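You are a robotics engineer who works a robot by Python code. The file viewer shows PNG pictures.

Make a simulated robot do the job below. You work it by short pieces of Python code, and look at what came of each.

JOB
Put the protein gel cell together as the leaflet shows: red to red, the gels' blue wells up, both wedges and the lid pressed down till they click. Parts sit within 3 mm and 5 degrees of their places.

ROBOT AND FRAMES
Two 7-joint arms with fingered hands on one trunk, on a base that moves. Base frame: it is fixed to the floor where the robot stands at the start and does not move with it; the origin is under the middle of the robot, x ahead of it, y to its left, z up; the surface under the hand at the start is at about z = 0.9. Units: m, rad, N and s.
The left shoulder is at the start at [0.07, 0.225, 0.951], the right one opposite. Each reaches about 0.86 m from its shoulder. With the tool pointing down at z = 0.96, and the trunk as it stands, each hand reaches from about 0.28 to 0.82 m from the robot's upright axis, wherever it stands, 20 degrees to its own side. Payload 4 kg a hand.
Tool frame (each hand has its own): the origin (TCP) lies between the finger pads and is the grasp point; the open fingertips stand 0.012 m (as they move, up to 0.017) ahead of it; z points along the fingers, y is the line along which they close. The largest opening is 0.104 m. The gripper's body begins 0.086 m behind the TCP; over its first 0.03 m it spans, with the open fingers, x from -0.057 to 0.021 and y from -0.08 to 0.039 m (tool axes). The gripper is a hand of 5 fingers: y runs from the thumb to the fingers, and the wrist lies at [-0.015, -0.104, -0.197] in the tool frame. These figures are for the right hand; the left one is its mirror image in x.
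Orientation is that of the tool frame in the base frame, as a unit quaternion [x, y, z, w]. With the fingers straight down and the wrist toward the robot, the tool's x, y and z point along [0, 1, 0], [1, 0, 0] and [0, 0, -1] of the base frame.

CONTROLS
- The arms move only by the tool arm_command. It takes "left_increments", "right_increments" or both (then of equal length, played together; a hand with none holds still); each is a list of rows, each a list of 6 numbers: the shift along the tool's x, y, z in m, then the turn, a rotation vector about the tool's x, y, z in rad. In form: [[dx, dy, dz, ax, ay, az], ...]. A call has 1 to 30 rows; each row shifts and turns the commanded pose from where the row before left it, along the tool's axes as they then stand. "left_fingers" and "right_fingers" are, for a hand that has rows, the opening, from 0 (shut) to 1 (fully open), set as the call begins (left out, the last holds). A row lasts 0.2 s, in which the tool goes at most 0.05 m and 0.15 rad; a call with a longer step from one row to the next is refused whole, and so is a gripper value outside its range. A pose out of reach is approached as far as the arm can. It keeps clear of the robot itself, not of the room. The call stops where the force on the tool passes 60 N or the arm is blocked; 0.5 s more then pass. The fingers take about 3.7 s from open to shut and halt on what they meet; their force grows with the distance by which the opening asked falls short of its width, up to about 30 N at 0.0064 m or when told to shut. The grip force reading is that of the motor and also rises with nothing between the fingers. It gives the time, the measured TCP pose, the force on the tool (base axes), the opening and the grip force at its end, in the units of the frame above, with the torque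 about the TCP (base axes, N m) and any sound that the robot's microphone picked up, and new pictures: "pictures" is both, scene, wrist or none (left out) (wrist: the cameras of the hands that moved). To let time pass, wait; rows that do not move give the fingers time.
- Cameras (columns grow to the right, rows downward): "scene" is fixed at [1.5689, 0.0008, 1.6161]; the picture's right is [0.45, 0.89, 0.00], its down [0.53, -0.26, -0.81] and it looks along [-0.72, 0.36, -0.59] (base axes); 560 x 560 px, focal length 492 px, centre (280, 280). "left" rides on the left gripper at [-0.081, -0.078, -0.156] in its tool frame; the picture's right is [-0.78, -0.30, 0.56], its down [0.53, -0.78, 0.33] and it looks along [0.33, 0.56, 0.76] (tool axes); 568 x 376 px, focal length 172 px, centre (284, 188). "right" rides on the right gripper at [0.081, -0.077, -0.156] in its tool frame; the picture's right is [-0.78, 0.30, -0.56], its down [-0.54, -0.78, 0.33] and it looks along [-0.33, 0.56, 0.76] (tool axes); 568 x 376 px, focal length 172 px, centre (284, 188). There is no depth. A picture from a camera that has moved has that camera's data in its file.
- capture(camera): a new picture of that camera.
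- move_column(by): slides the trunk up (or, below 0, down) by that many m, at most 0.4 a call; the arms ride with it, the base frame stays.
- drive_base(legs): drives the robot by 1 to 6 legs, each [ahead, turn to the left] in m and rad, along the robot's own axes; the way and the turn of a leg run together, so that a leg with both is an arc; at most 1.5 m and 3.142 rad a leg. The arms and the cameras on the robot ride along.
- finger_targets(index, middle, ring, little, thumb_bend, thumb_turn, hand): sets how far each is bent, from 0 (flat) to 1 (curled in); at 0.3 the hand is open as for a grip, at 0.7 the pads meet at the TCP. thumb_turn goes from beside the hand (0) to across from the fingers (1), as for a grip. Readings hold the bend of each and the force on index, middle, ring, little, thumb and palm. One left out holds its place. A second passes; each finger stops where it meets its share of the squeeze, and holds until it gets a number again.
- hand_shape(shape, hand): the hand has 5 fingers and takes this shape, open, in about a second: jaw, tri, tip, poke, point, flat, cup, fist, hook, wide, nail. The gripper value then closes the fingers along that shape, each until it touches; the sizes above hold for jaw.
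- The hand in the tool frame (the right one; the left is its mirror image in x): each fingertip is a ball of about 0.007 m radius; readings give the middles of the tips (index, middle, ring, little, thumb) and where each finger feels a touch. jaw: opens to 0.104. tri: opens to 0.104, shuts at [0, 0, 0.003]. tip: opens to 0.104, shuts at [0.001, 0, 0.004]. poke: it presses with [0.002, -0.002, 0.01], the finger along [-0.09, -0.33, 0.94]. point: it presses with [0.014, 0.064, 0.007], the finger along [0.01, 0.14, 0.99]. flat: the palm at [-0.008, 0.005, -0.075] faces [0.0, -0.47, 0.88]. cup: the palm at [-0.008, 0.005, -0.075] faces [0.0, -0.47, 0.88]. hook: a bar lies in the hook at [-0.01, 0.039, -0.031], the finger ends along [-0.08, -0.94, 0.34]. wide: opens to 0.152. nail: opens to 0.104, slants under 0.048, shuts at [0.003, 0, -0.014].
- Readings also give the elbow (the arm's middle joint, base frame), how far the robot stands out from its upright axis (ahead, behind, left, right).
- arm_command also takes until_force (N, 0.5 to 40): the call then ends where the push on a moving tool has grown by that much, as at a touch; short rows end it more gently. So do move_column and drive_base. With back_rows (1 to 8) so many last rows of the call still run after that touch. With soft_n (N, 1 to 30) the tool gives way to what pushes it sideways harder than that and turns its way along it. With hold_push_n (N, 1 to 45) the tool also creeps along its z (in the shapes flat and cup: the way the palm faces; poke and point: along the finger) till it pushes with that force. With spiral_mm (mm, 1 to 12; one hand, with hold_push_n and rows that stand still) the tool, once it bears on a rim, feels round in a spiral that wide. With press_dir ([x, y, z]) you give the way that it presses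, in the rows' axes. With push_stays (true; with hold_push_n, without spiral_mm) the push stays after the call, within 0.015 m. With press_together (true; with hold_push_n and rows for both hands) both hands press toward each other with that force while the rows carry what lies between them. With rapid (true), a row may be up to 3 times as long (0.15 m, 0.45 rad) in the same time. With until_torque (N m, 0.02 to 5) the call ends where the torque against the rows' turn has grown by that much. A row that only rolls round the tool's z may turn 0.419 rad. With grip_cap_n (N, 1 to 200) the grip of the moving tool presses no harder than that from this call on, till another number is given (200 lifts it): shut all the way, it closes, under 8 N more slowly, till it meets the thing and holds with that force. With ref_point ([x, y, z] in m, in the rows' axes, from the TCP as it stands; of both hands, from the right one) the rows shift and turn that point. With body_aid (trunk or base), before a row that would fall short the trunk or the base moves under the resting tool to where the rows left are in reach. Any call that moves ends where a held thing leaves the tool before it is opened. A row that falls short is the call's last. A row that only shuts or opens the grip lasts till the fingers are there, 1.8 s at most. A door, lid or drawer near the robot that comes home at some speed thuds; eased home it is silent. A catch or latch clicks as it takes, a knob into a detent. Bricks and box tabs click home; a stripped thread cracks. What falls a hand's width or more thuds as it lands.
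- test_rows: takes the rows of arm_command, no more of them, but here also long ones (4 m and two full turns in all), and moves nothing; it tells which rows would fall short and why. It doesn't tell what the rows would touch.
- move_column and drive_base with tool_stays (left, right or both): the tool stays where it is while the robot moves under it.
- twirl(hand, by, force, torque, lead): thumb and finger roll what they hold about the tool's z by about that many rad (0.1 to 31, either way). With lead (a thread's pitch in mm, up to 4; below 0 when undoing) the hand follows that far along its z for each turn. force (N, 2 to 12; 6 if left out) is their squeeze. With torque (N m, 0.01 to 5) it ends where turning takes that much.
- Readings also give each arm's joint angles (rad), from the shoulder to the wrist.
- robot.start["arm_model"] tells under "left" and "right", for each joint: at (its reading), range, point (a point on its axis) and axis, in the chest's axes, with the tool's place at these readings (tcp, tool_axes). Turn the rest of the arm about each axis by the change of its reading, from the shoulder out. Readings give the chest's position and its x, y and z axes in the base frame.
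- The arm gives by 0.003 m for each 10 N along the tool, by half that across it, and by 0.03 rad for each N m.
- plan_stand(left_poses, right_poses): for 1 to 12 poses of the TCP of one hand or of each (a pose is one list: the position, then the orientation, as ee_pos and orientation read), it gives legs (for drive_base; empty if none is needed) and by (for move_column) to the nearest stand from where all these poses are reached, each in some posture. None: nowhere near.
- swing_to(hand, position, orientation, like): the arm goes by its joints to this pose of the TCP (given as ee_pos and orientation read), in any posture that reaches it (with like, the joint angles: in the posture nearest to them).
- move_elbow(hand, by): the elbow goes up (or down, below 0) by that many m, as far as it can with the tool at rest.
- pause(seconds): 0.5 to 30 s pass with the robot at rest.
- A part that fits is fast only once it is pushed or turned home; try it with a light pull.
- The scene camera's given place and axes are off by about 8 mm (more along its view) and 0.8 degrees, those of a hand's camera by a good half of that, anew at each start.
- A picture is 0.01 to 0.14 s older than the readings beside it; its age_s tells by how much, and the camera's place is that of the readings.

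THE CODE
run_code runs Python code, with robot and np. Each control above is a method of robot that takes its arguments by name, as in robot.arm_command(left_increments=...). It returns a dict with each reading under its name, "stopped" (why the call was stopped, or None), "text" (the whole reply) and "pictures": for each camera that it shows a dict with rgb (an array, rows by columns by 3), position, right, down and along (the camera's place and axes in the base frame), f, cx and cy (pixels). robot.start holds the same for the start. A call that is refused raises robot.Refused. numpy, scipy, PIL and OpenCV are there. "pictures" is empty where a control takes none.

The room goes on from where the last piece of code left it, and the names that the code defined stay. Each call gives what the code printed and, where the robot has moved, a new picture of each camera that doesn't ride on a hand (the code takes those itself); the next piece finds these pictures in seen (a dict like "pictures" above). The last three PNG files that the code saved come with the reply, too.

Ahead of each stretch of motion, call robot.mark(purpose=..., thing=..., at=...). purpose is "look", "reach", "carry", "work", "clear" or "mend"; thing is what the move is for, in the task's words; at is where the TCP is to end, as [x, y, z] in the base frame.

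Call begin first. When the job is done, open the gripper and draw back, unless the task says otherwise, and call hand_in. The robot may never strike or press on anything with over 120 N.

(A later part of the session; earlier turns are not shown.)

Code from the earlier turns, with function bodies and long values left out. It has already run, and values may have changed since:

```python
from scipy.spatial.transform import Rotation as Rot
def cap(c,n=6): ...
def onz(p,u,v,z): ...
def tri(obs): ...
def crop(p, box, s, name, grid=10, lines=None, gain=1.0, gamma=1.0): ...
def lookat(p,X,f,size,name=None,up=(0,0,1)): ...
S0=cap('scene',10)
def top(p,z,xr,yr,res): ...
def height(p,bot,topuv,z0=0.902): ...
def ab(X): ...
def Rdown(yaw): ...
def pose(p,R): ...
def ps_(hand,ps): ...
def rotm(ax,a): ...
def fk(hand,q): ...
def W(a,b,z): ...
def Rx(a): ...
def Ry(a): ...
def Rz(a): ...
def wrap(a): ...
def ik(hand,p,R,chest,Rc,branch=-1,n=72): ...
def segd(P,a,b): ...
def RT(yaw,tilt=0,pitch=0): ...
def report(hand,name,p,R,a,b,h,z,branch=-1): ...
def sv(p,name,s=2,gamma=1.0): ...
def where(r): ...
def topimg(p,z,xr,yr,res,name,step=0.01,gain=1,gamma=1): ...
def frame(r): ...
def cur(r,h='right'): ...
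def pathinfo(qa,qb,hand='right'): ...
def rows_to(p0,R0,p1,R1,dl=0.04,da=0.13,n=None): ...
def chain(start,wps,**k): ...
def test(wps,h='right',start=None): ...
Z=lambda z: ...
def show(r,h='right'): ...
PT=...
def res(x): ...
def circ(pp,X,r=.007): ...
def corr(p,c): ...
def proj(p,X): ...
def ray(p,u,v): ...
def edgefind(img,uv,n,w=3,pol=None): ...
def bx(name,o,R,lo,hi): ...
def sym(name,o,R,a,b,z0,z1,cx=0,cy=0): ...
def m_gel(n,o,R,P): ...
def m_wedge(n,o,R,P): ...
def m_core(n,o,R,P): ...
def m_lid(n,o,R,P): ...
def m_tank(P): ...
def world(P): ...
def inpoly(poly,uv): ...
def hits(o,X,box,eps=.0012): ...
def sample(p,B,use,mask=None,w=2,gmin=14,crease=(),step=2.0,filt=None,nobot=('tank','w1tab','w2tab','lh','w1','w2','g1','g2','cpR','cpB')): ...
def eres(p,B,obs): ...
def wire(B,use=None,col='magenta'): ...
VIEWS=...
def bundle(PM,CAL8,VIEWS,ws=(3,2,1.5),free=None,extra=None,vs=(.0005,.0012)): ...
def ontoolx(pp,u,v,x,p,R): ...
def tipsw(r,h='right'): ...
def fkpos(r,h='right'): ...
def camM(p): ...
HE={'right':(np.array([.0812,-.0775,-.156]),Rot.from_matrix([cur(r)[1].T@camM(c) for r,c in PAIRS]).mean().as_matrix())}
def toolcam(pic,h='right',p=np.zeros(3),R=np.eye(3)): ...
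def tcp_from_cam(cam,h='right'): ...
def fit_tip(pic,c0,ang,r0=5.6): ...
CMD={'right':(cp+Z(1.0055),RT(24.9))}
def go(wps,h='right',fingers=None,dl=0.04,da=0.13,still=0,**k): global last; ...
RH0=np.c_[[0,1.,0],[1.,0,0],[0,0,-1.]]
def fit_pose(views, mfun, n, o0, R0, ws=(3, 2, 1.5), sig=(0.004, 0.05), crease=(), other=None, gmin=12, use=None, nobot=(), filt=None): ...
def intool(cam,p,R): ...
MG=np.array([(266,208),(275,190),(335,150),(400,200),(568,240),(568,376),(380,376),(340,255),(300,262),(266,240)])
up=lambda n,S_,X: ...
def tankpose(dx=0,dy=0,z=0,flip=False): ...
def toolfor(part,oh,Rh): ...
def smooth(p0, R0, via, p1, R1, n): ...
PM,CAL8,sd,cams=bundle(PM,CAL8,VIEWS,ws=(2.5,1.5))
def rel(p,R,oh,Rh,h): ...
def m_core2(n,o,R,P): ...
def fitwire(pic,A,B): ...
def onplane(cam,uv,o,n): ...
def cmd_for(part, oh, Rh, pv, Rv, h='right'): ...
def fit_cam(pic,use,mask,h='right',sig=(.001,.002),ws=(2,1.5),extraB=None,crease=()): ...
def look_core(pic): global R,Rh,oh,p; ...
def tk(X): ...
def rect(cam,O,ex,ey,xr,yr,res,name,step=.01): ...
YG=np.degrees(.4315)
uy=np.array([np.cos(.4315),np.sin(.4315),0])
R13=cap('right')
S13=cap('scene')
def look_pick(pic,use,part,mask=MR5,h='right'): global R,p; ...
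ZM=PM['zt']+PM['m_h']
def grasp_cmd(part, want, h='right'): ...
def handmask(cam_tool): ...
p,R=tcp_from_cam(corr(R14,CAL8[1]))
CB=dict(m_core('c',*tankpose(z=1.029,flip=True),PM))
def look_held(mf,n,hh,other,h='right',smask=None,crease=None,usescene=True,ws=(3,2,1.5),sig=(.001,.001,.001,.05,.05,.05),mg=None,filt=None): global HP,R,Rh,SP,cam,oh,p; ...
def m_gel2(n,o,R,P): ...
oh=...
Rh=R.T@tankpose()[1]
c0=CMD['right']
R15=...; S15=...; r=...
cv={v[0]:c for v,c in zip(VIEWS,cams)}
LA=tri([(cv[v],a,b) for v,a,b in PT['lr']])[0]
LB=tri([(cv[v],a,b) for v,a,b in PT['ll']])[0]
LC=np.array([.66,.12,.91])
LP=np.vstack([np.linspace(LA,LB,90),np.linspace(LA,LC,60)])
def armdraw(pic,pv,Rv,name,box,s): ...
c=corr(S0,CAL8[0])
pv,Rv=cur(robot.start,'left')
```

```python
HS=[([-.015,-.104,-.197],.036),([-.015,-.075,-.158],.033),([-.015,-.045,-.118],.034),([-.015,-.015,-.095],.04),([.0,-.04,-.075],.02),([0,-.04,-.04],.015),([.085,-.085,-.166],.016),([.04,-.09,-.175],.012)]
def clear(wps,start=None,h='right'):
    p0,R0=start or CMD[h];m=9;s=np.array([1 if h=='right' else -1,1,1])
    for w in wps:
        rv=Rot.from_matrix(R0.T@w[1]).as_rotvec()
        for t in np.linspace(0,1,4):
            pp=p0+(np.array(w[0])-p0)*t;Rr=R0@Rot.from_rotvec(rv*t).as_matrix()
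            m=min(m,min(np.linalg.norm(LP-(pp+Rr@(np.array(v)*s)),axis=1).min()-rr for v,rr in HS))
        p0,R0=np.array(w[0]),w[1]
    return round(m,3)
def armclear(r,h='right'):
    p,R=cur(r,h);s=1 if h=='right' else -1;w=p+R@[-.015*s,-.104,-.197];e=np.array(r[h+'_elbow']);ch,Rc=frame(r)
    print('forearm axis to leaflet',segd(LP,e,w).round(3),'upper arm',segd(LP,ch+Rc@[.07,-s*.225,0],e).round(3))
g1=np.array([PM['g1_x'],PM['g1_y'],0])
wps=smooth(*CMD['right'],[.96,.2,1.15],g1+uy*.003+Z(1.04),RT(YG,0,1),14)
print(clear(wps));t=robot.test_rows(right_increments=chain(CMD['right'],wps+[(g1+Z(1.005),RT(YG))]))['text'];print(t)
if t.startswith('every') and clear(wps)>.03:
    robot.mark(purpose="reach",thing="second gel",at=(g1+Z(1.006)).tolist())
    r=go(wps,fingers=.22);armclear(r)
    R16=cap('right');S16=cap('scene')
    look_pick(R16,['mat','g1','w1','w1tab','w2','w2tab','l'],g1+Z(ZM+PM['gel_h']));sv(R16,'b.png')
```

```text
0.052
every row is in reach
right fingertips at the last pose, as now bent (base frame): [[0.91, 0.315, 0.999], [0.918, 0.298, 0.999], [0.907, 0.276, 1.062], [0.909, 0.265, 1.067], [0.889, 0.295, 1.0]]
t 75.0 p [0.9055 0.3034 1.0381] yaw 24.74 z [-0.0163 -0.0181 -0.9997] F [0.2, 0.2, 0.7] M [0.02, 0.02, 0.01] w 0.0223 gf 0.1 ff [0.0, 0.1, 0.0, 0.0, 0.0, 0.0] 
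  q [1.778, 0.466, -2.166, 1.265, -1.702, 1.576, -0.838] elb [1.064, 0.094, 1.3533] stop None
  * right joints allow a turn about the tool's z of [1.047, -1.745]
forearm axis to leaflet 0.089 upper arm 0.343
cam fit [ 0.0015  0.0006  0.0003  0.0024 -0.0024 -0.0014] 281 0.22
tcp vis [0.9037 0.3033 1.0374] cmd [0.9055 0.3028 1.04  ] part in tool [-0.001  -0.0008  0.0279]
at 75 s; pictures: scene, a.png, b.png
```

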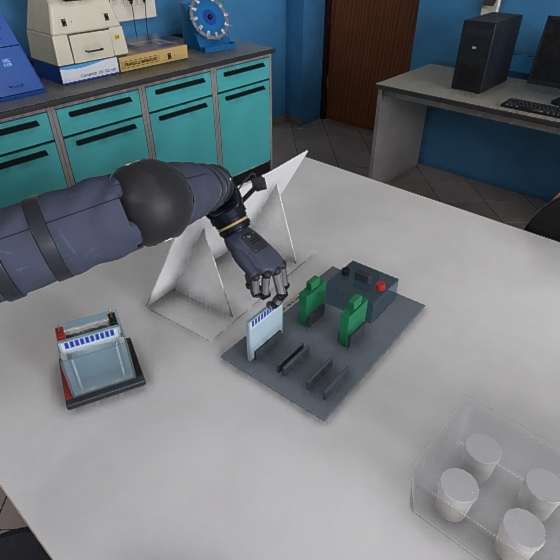

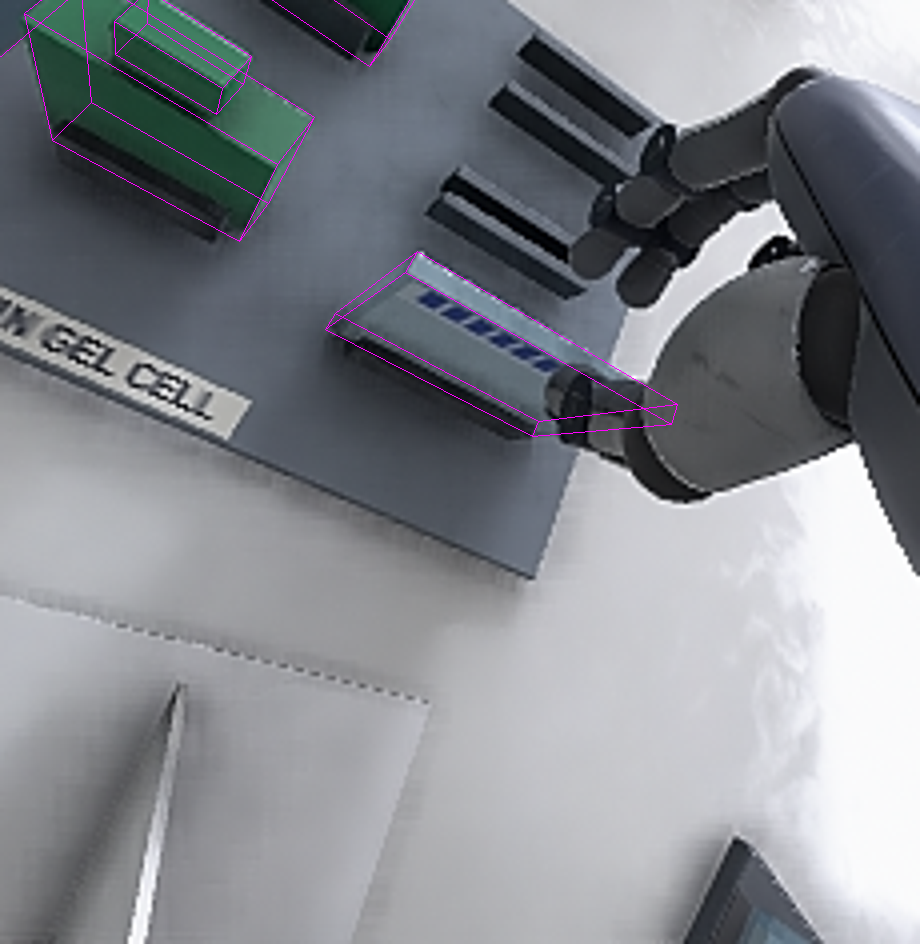

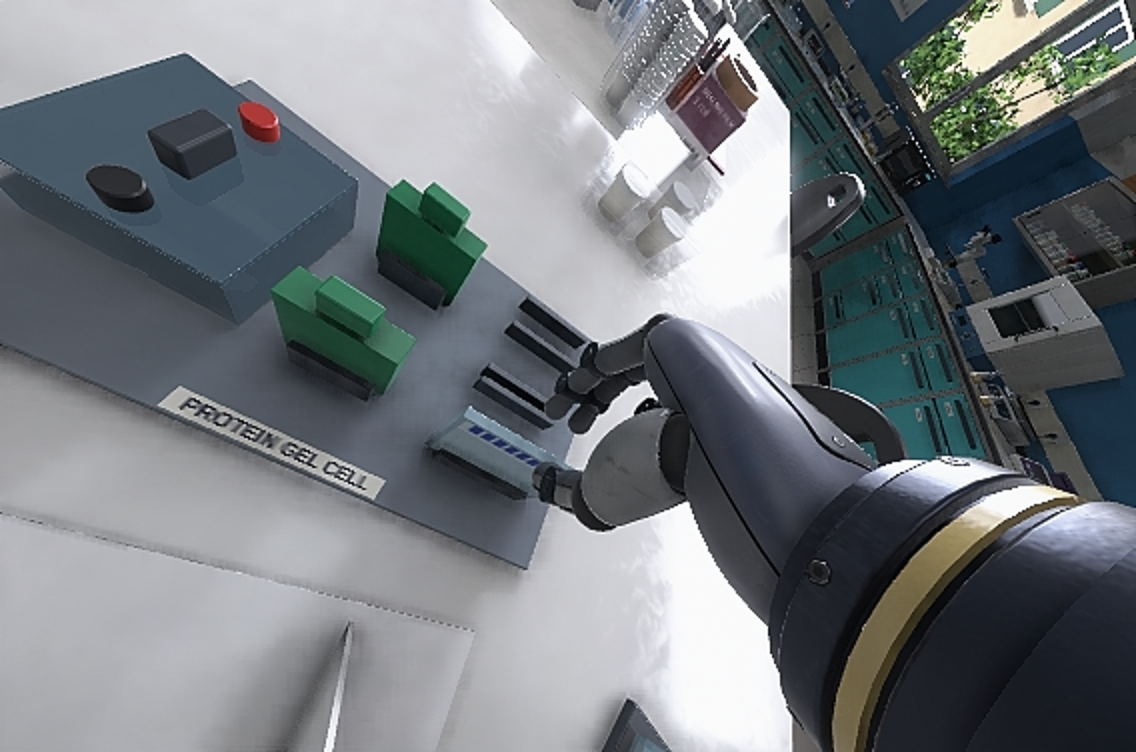

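```python
pg=grasp_cmd(g1+Z(ZM+PM['gel_h']),[0,-.0015,-.0035]);Rg=CMD['right'][1];print(pg)
r=go([(pg,Rg)],dl=.011);armclear(r)
if abs(np.array(r['right_force'])).max()<3:
  r=go([],fingers=0,still=1,grip_cap_n=15)
  ff=r['right_finger forces']
  if ff[4]>8 and ff[0]>2 and ff[1]>2:
    robot.mark(purpose="carry",thing="second gel",at=tankpose(-.0235,0,1.025)[0].tolist())
    r=go([(pg+Z(.03),Rg,dict(dl=.012)),(pg+Z(.15)+uy*.005,Rg,dict(dl=.03))])
R17=cap('right');S17=cap('scene')
p,R=tcp_from_cam(corr(R17,CAL8[1]));sc=intool(corr(S17,CAL8[0]),p,R);tc=toolcam(R17)
oh,Rh,Bh=fit_pose([(tc,MG)],m_gel2,'g',np.array([0,-.0022,-.003]),RH0,crease=('g',),sig=(.002,.001,.001,.05,.05,.05),ws=(4,3,2,1.5))
crop(tc,(190,150,340,290),6,'a.png',lines=wire(Bh),grid=0);crop(sc,(215,195,325,335),7,'c.png',lines=wire(Bh),grid=0);
pT,RT_=toolfor(tankpose(-.025,0,1.14),oh,Rh);print(pT)
def bez(P_,R0,R1,n):
    from math import comb
    rv=Rot.from_matrix(R0.T@R1).as_rotvec();P_=np.array(P_,float);k=len(P_)-1
    ts=np.linspace(0,1,300);C_=sum(comb(k,i)*((1-ts)**(k-i)*ts**i)[:,None]*P_[i] for i in range(k+1));sl=np.r_[0,np.cumsum(np.linalg.norm(np.diff(C_,axis=0),axis=1))]
    w=np.minimum(1,np.minimum(np.arange(n)+.7,n-np.arange(n)-.3)/2.5)
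    return [(np.array([np.interp(t*sl[-1],sl,C_[:,j]) for j in range(3)]),R0@Rot.from_rotvec(rv*t).as_matrix(),dict(dl=.049,da=.149)) for t in np.cumsum(w)/w.sum()]
wps=bez([CMD['right'][0],[.96,.17,1.17],[.81,.04,1.19],pT],CMD['right'][1],RT_,14)
print(np.array([w[0] for w in wps]),clear(wps));print(robot.test_rows(right_increments=chain(CMD['right'],wps+[(pT-Z(.11),RT_)]))['text'])
```

```text
[0.906  0.3017 1.0086]
t 76.0 p [0.9049 0.3021 1.0067] yaw 24.74 z [-0.018  -0.017  -0.9997] F [-0.1, 0.3, 0.6] M [0.01, -0.01, -0.03] w 0.0223 gf 0.1 ff [0.0, 0.0, 0.1, 0.1, 0.1, 0.0] 
  q [1.723, 0.456, -2.176, 1.248, -1.728, 1.532, -0.81] elb [1.058, 0.096, 1.3349] stop None
  * right joints allow a turn about the tool's z of [1.047, -1.745]
forearm axis to leaflet 0.065 upper arm 0.328
t 77.7 p [0.905  0.3021 1.0068] yaw 24.74 z [-0.018  -0.017  -0.9997] F [0.0, 0.0, 0.9] M [0.0, -0.01, -0.01] w 0.0015 gf 15.0 ff [7.9, 6.2, 0.1, 0.0, 14.1, 0.0] 
  q [1.723, 0.456, -2.176, 1.248, -1.728, 1.532, -0.81] elb [1.058, 0.096, 1.3349] stop None
  * left_mean force [-0.14, 0.04, -0.08]
  * right_mean force [0.18, 0.07, 0.26]
  * right_touch [[0.0082, 0.004, 0.0036], [-0.0093, 0.0039, 0.0025], None, None, [0.0, -0.0037, 0.003]]
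  * right joints allow a turn about the tool's z of [1.047, -1.745]
t 79.8 p [0.9106 0.3057 1.1549] yaw 24.74 z [-0.018  -0.017  -0.9997] F [-0.1, 0.2, -1.2] M [-0.02, 0.01, 0.01] w 0.0024 gf 15.3 ff [7.7, 6.9, 0.0, 0.1, 14.6, 0.0] 
  q [1.965, 0.499, -2.096, 1.272, -1.642, 1.747, -0.963] elb [1.0788, 0.0811, 1.405] stop None
  * right_touch [[0.0073, 0.0041, 0.0044], [-0.0098, 0.0035, 0.0039], None, None, [0.0002, -0.0024, 0.0031]]
  * right joints allow a turn about the tool's z of [0.873, -1.92]
fit g o [-0.0004 -0.0003 -0.0039] rot deg [ 0.05  0.61 -0.34] sd [0.2 0.4 0.8] [0.21 0.25 0.28] [(63, np.float64(0.16))]
[ 0.7964 -0.0043  1.1361]
[[ 0.9132  0.296   1.1593]
 [ 0.9179  0.2766  1.161 ]
 [ 0.9205  0.2474  1.1637]
 [ 0.918   0.2182  1.1664]
 [ 0.9112  0.1896  1.1687]
 [ 0.901   0.1621  1.1705]
 [ 0.8882  0.1356  1.1716]
 [ 0.8734  0.1101  1.1718]
 [ 0.8572  0.0855  1.1706]
 [ 0.8402  0.0616  1.1678]
 [ 0.8229  0.0383  1.1624]
 [ 0.8069  0.0157  1.1527]
 [ 0.7985  0.0011  1.1419]
 [ 0.7964 -0.0043  1.1361]] 0.075
every row is in reach
right fingertips at the last pose, as now bent (base frame): [[0.806, 0.003, 1.022], [0.805, -0.014, 1.022], [0.791, -0.028, 1.092], [0.79, -0.04, 1.097], [0.788, -0.004, 1.023]]
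at 80 s; pictures: scene, a.png, c.png
```

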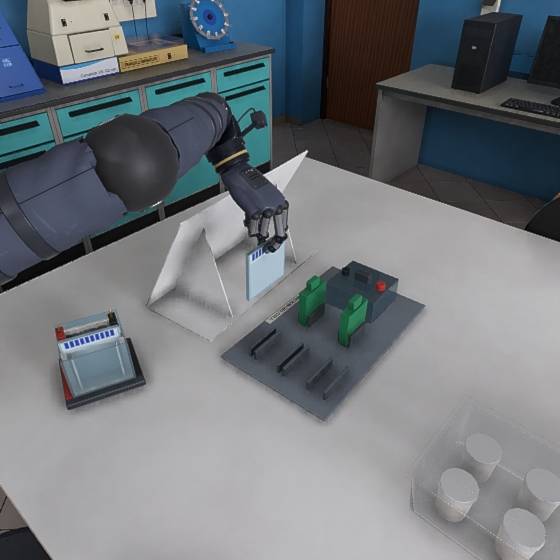

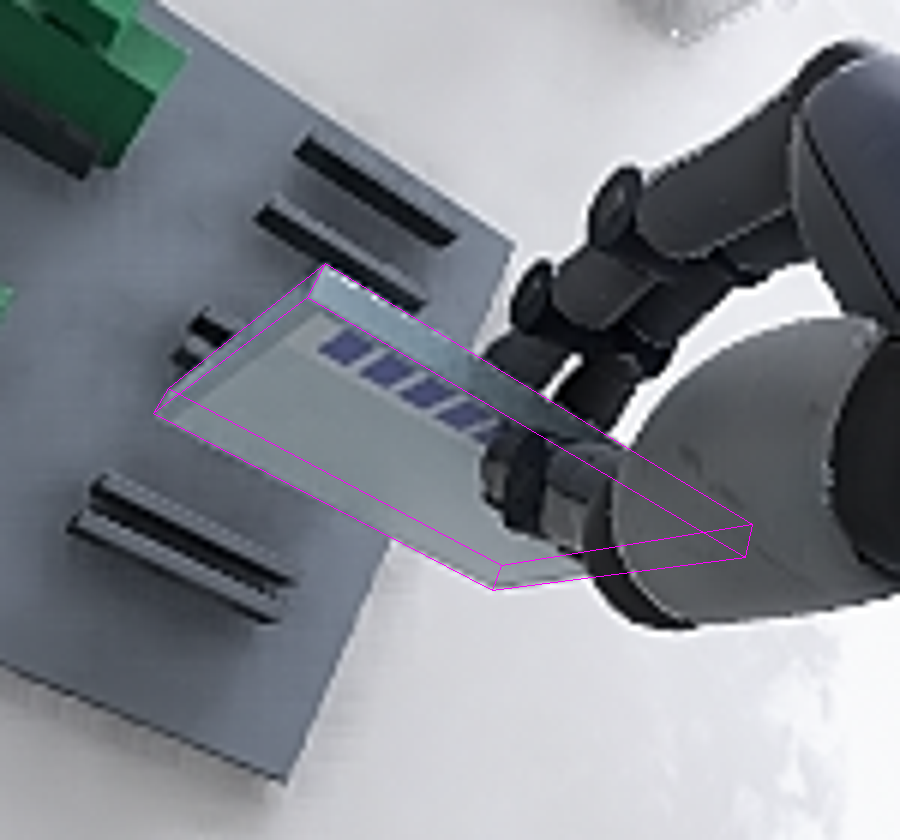

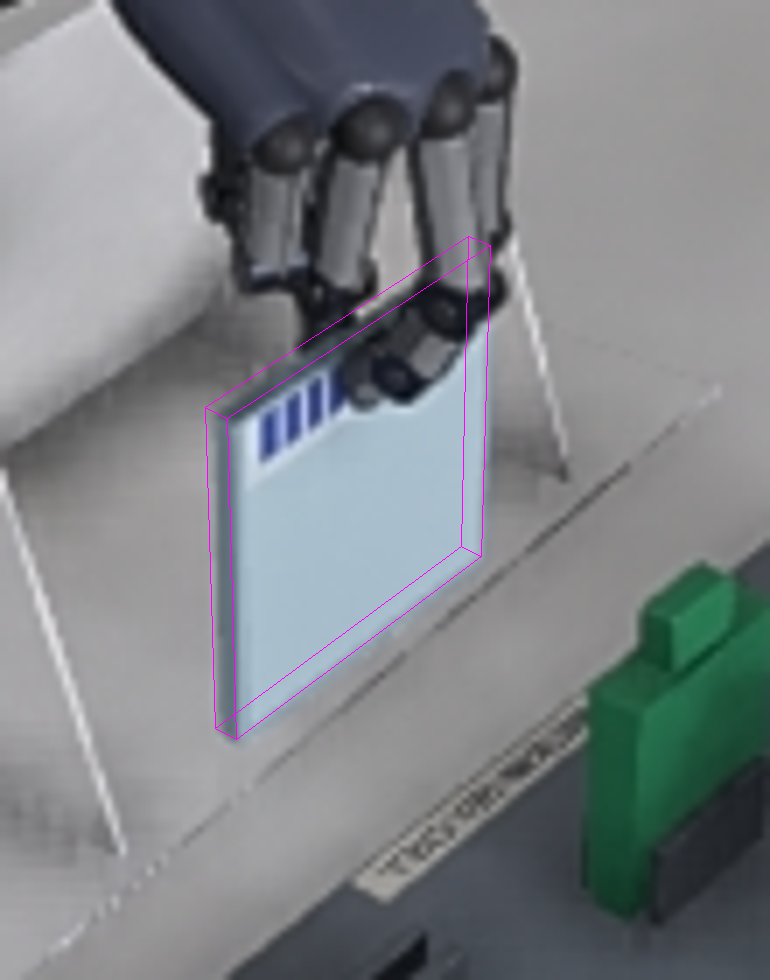

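```python
r=go(wps)
OB=dict(CB);OB.update(m_gel('gA',*tankpose(.0233,0,1.025),PM))
look_held(m_gel2,'g',.1,OB,ws=(3,2,1.2),usescene=False)
```

```text
t 83.1 p [ 0.7951 -0.0044  1.137 ] yaw -0.97 z [ 0.0013 -0.0156 -0.9999] F [0.2, -0.1, -0.2] M [-0.01, 0.01, 0.03] w 0.0023 gf 15.0 ff [7.9, 6.7, 0.1, 0.0, 14.6, 0.1] 
  q [2.089, 0.143, -2.016, 1.815, -0.92, 1.756, 0.269] elb [0.9726, 0.0456, 1.4531] stop None
  * right_touch [[0.0082, 0.0032, 0.0038], [-0.0092, 0.0035, 0.0027], None, None, [0.0001, -0.0033, 0.0036]]
  * right joints allow a turn about the tool's z of [2.793, -3.142]
cam fit [-0.0007 -0.0008 -0.0017 -0.0005  0.0042 -0.001 ] 133 0.16
tcp vis [ 0.7931 -0.0032  1.1379] cmd [ 0.7964 -0.0043  1.1361]
fit g o [-0.0003  0.0002 -0.0042] rot deg [ 0.57 -0.44 -0.05] sd [0.2 0.4 0.8] [0.19 0.2  0.26] [(64, np.float64(0.07))]
in tank frame: top [-0.0278  0.0011  1.1421] bottom [-0.0286 -0.0003  1.0421] yaw 0.27
at 83 s; pictures: scene, a.png, b.png
```

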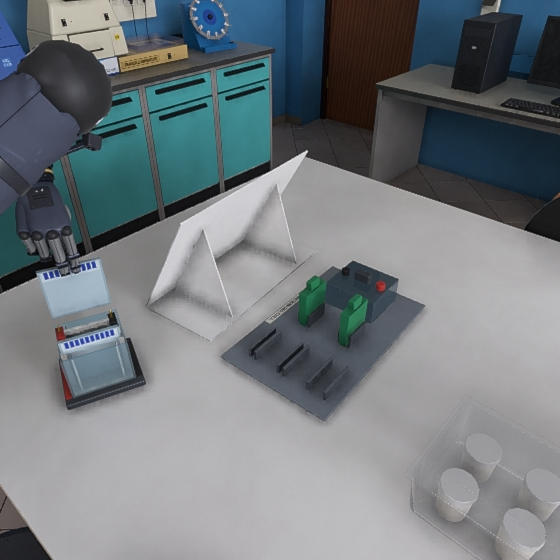

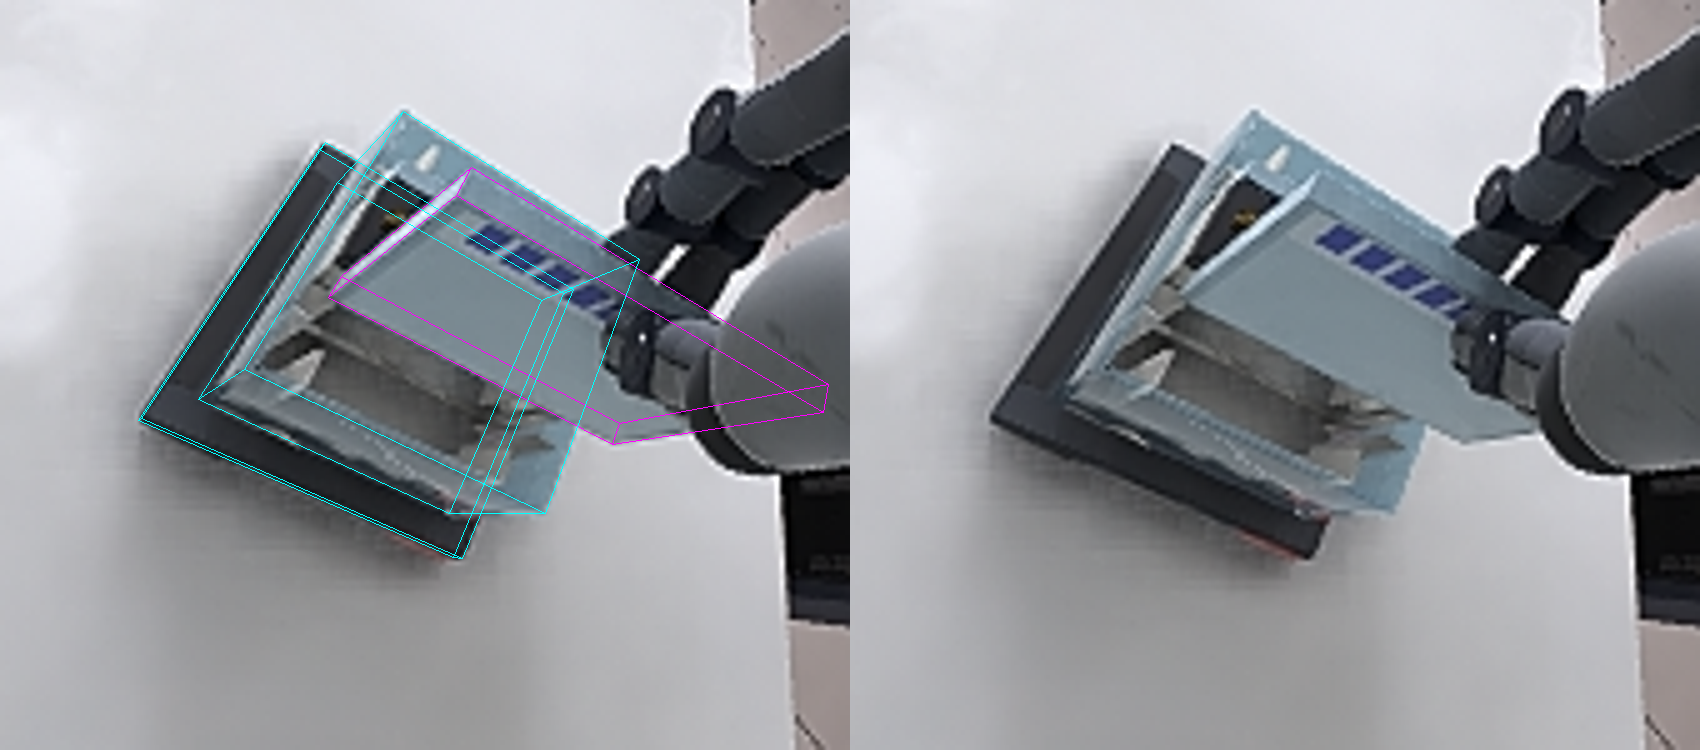

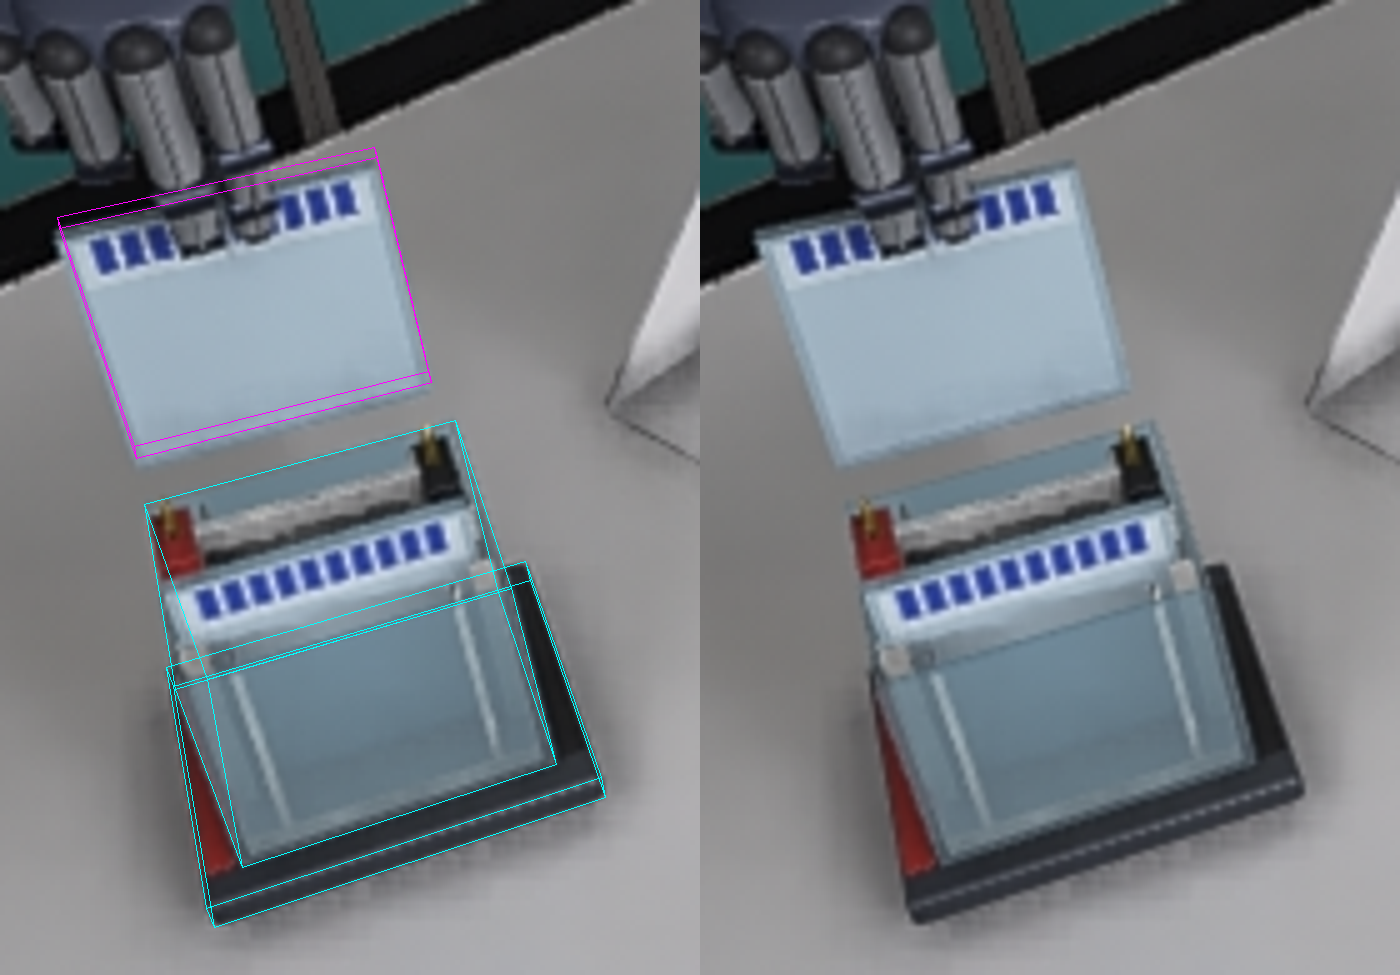

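```python
tc=toolcam(HP);sc=intool(corr(SP,CAL8[0]),p,R)
oh,Rh,_=fit_pose([(tc,MG),(sc,handmask(sc))],m_gel2,'g',oh+[-.0012,.0015,.0035],Rh,crease=('g',),sig=(.002,.002,.002,.05,.05,.05),ws=(1.5,1.2));rel(p,R,oh,Rh,.1)
r=go([cmd_for(tankpose(-.0235,0,1.111),oh,Rh,p,R)],dl=.007,da=.03)
look_held(m_gel2,'g',.1,OB,ws=(1.5,1.2,1.2),sig=(.001,.001,.0006,.05,.05,.05))
```

```text
fit g o [-0.0008  0.0005 -0.0006] rot deg [-0.38 -0.2   0.52] sd [0.2 0.2 0.2] [0.18 0.18 0.24] [(70, np.float64(0.16)), (69, np.float64(0.3))]
in tank frame: top [-0.0275  0.0006  1.1386] bottom [-0.0277 -0.0011  1.0386] yaw -0.24
t 84.3 p [ 0.8001 -0.005   1.1079] yaw -0.97 z [-0.0043 -0.0042 -1.    ] F [-0.2, -0.4, -0.2] M [0.04, 0.01, -0.02] w 0.0012 gf 14.7 ff [7.2, 7.1, 0.0, 0.0, 14.2, 0.0] 
  q [2.046, 0.14, -2.049, 1.845, -0.972, 1.703, 0.3] elb [0.9669, 0.0505, 1.4443] stop None
  * right_touch [[0.009, 0.0042, 0.0038], [-0.0095, 0.004, 0.0028], None, None, [0.0006, -0.0034, 0.0029]]
  * right joints allow a turn about the tool's z of [2.793, -2.967]
cam fit [-0.0001 -0.0015 -0.0013  0.0011  0.0043 -0.0014] 133 0.19
tcp vis [ 0.7984 -0.0035  1.1101] cmd [ 0.8003 -0.005   1.1085]
fit g o [-0.0005  0.0002 -0.0007] rot deg [ 0.68 -0.59 -1.23] sd [0.2 0.3 0.6] [0.21 0.21 0.28] [(69, np.float64(0.14))]
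in tank frame: top [-0.0225  0.0007  1.1108] bottom [-0.0242 -0.0008  1.0108] yaw 1.02
fit g o [-0.0006  0.     -0.0009] rot deg [-0.14 -0.06  0.04] sd [0.2 0.2 0.2] [0.21 0.18 0.26] [(69, np.float64(0.17)), (44, np.float64(0.17))]
in tank frame: top [-0.0227  0.0006  1.1111] bottom [-0.0241 -0.0009  1.0111] yaw 0.98
at 84 s; pictures: scene, a.png, b.png
```

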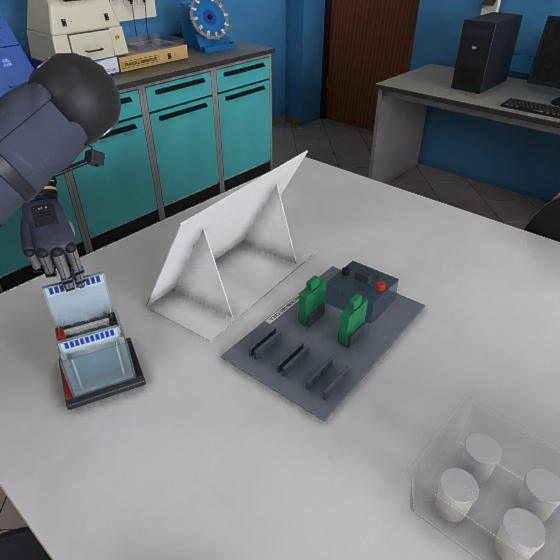

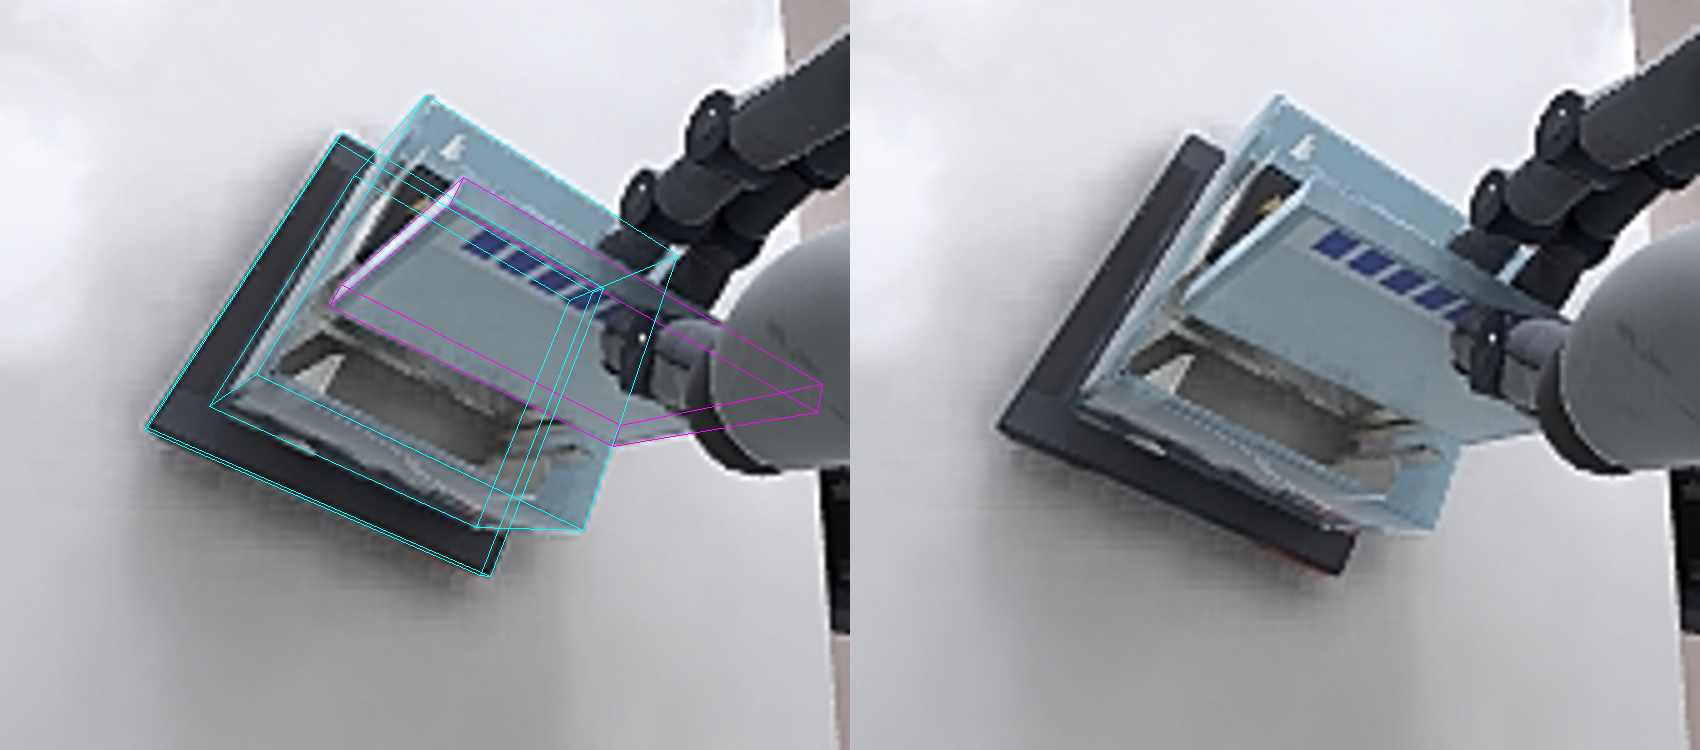

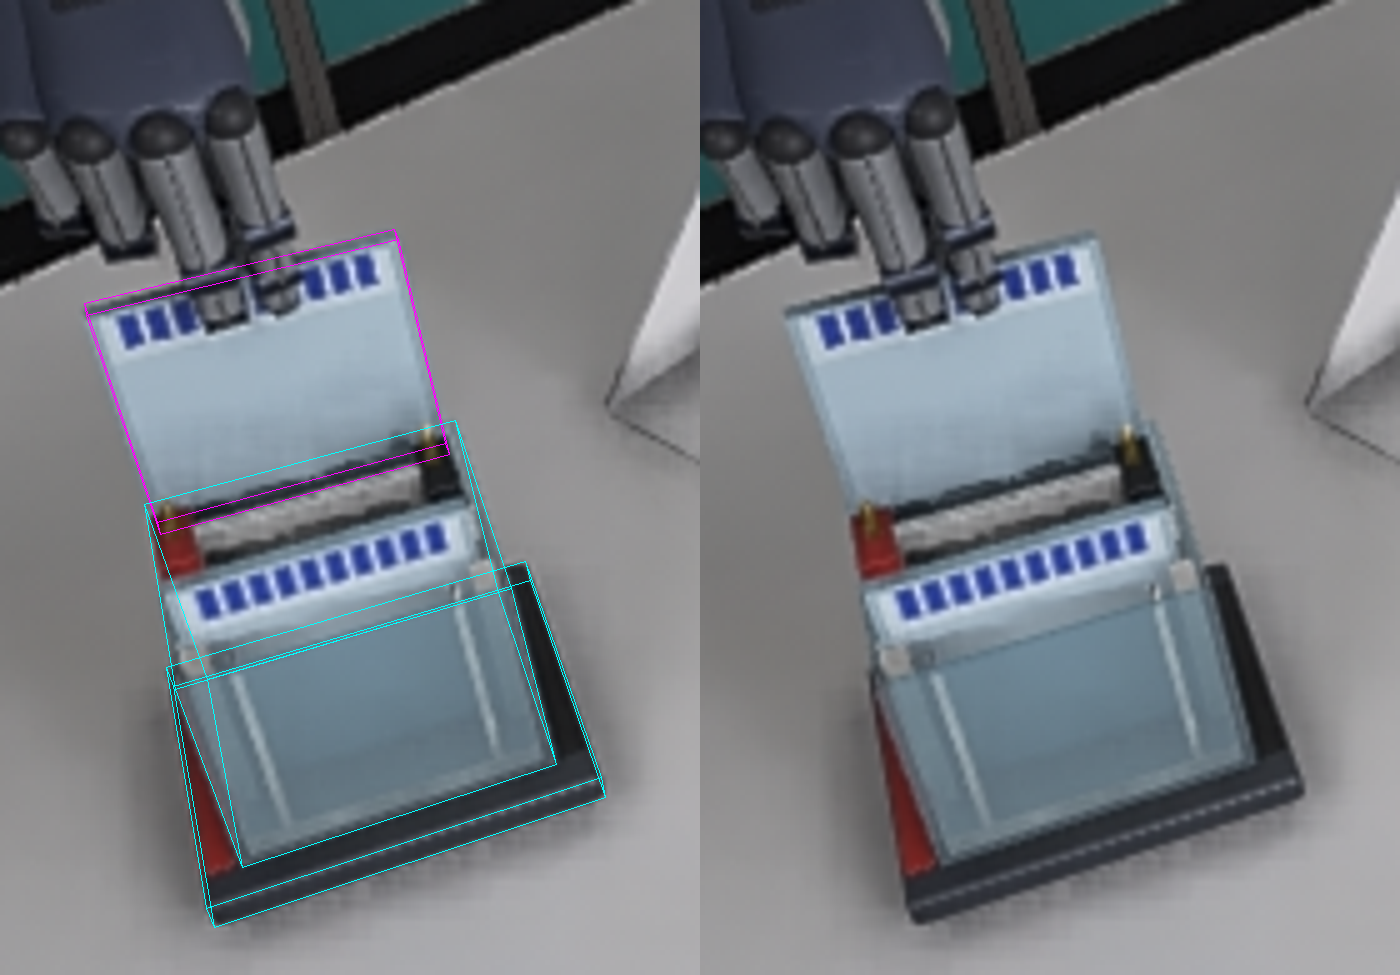

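```python
r=go([(*cmd_for(tankpose(-.0235,0,1.106),oh,Rh,p,R),dict(n=2)),(*cmd_for(tankpose(-.0235,0,1.085),oh,Rh,p,R),dict(dl=.003)),cmd_for(tankpose(-.024,0,1.04),oh,Rh,p,R),(*cmd_for(tankpose(-.024,0,1.032),oh,Rh,p,R),dict(dl=.0025))],dl=.005,until_force=3.5)
Rh=R.T@tankpose()[1]
look_held(m_gel2,'g',.1,OB,ws=(2,1.2,1.2),sig=(.001,.001,.001,.02,.02,.02))
crop(HP,(240,180,330,270),10,'c.png',grid=0,gamma=.7);
```

```text
t 89.9 p [ 0.7977 -0.0051  1.0322] yaw -1.87 z [ 0.0173  0.0167 -0.9997] F [0.1, -0.1, 0.3] M [-0.02, -0.06, 0.03] w 0.0018 gf 14.5 ff [7.3, 9.6, 0.0, 0.0, 13.6, 0.1] 
  q [1.862, 0.089, -2.112, 1.803, -1.119, 1.635, 0.38] elb [0.94, 0.0666, 1.3831] stop stopped in row 24 (right hand): the force on the tool changed by as much as was asked; the commanded pose now lies on the row's line, as far along as the tool got
  * right_touch [[0.0083, 0.0037, 0.0044], [-0.0092, 0.0062, 0.003], None, None, [-0.0002, -0.0049, 0.0031]]
  * right joints allow a turn about the tool's z of [2.618, -3.142]
  * stopped in row 24 (right hand) the force on the tool changed by as much as was asked; the commanded pose now lies on the row's line, as far along as the tool got
cam fit [-0.0012 -0.0021 -0.0017 -0.0021  0.0051 -0.0035] 148 0.18
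tcp vis [ 0.7968 -0.0035  1.0313] cmd [ 0.7977 -0.0051  1.0322]
fit g o [-0.001  -0.0004 -0.001 ] rot deg [-0.1  -0.16 -0.07] sd [0.2 0.5 0.9] [1.05 0.6  0.62] [(24, np.float64(0.1))]
in tank frame: top [-0.0248  0.0003  1.0322] bottom [-0.0228  0.0016  0.9322] yaw -0.94
fit g o [-0.001  -0.0005 -0.0009] rot deg [0.28 0.14 0.18] sd [0.2 0.4 0.4] [1.01 0.54 0.59] [(24, np.float64(0.1)), (13, np.float64(0.26))]
in tank frame: top [-0.0249  0.0002  1.0322] bottom [-0.0234  0.0018  0.9322] yaw -1.11
at 90 s; pictures: scene, a.png, b.png, c.png
```

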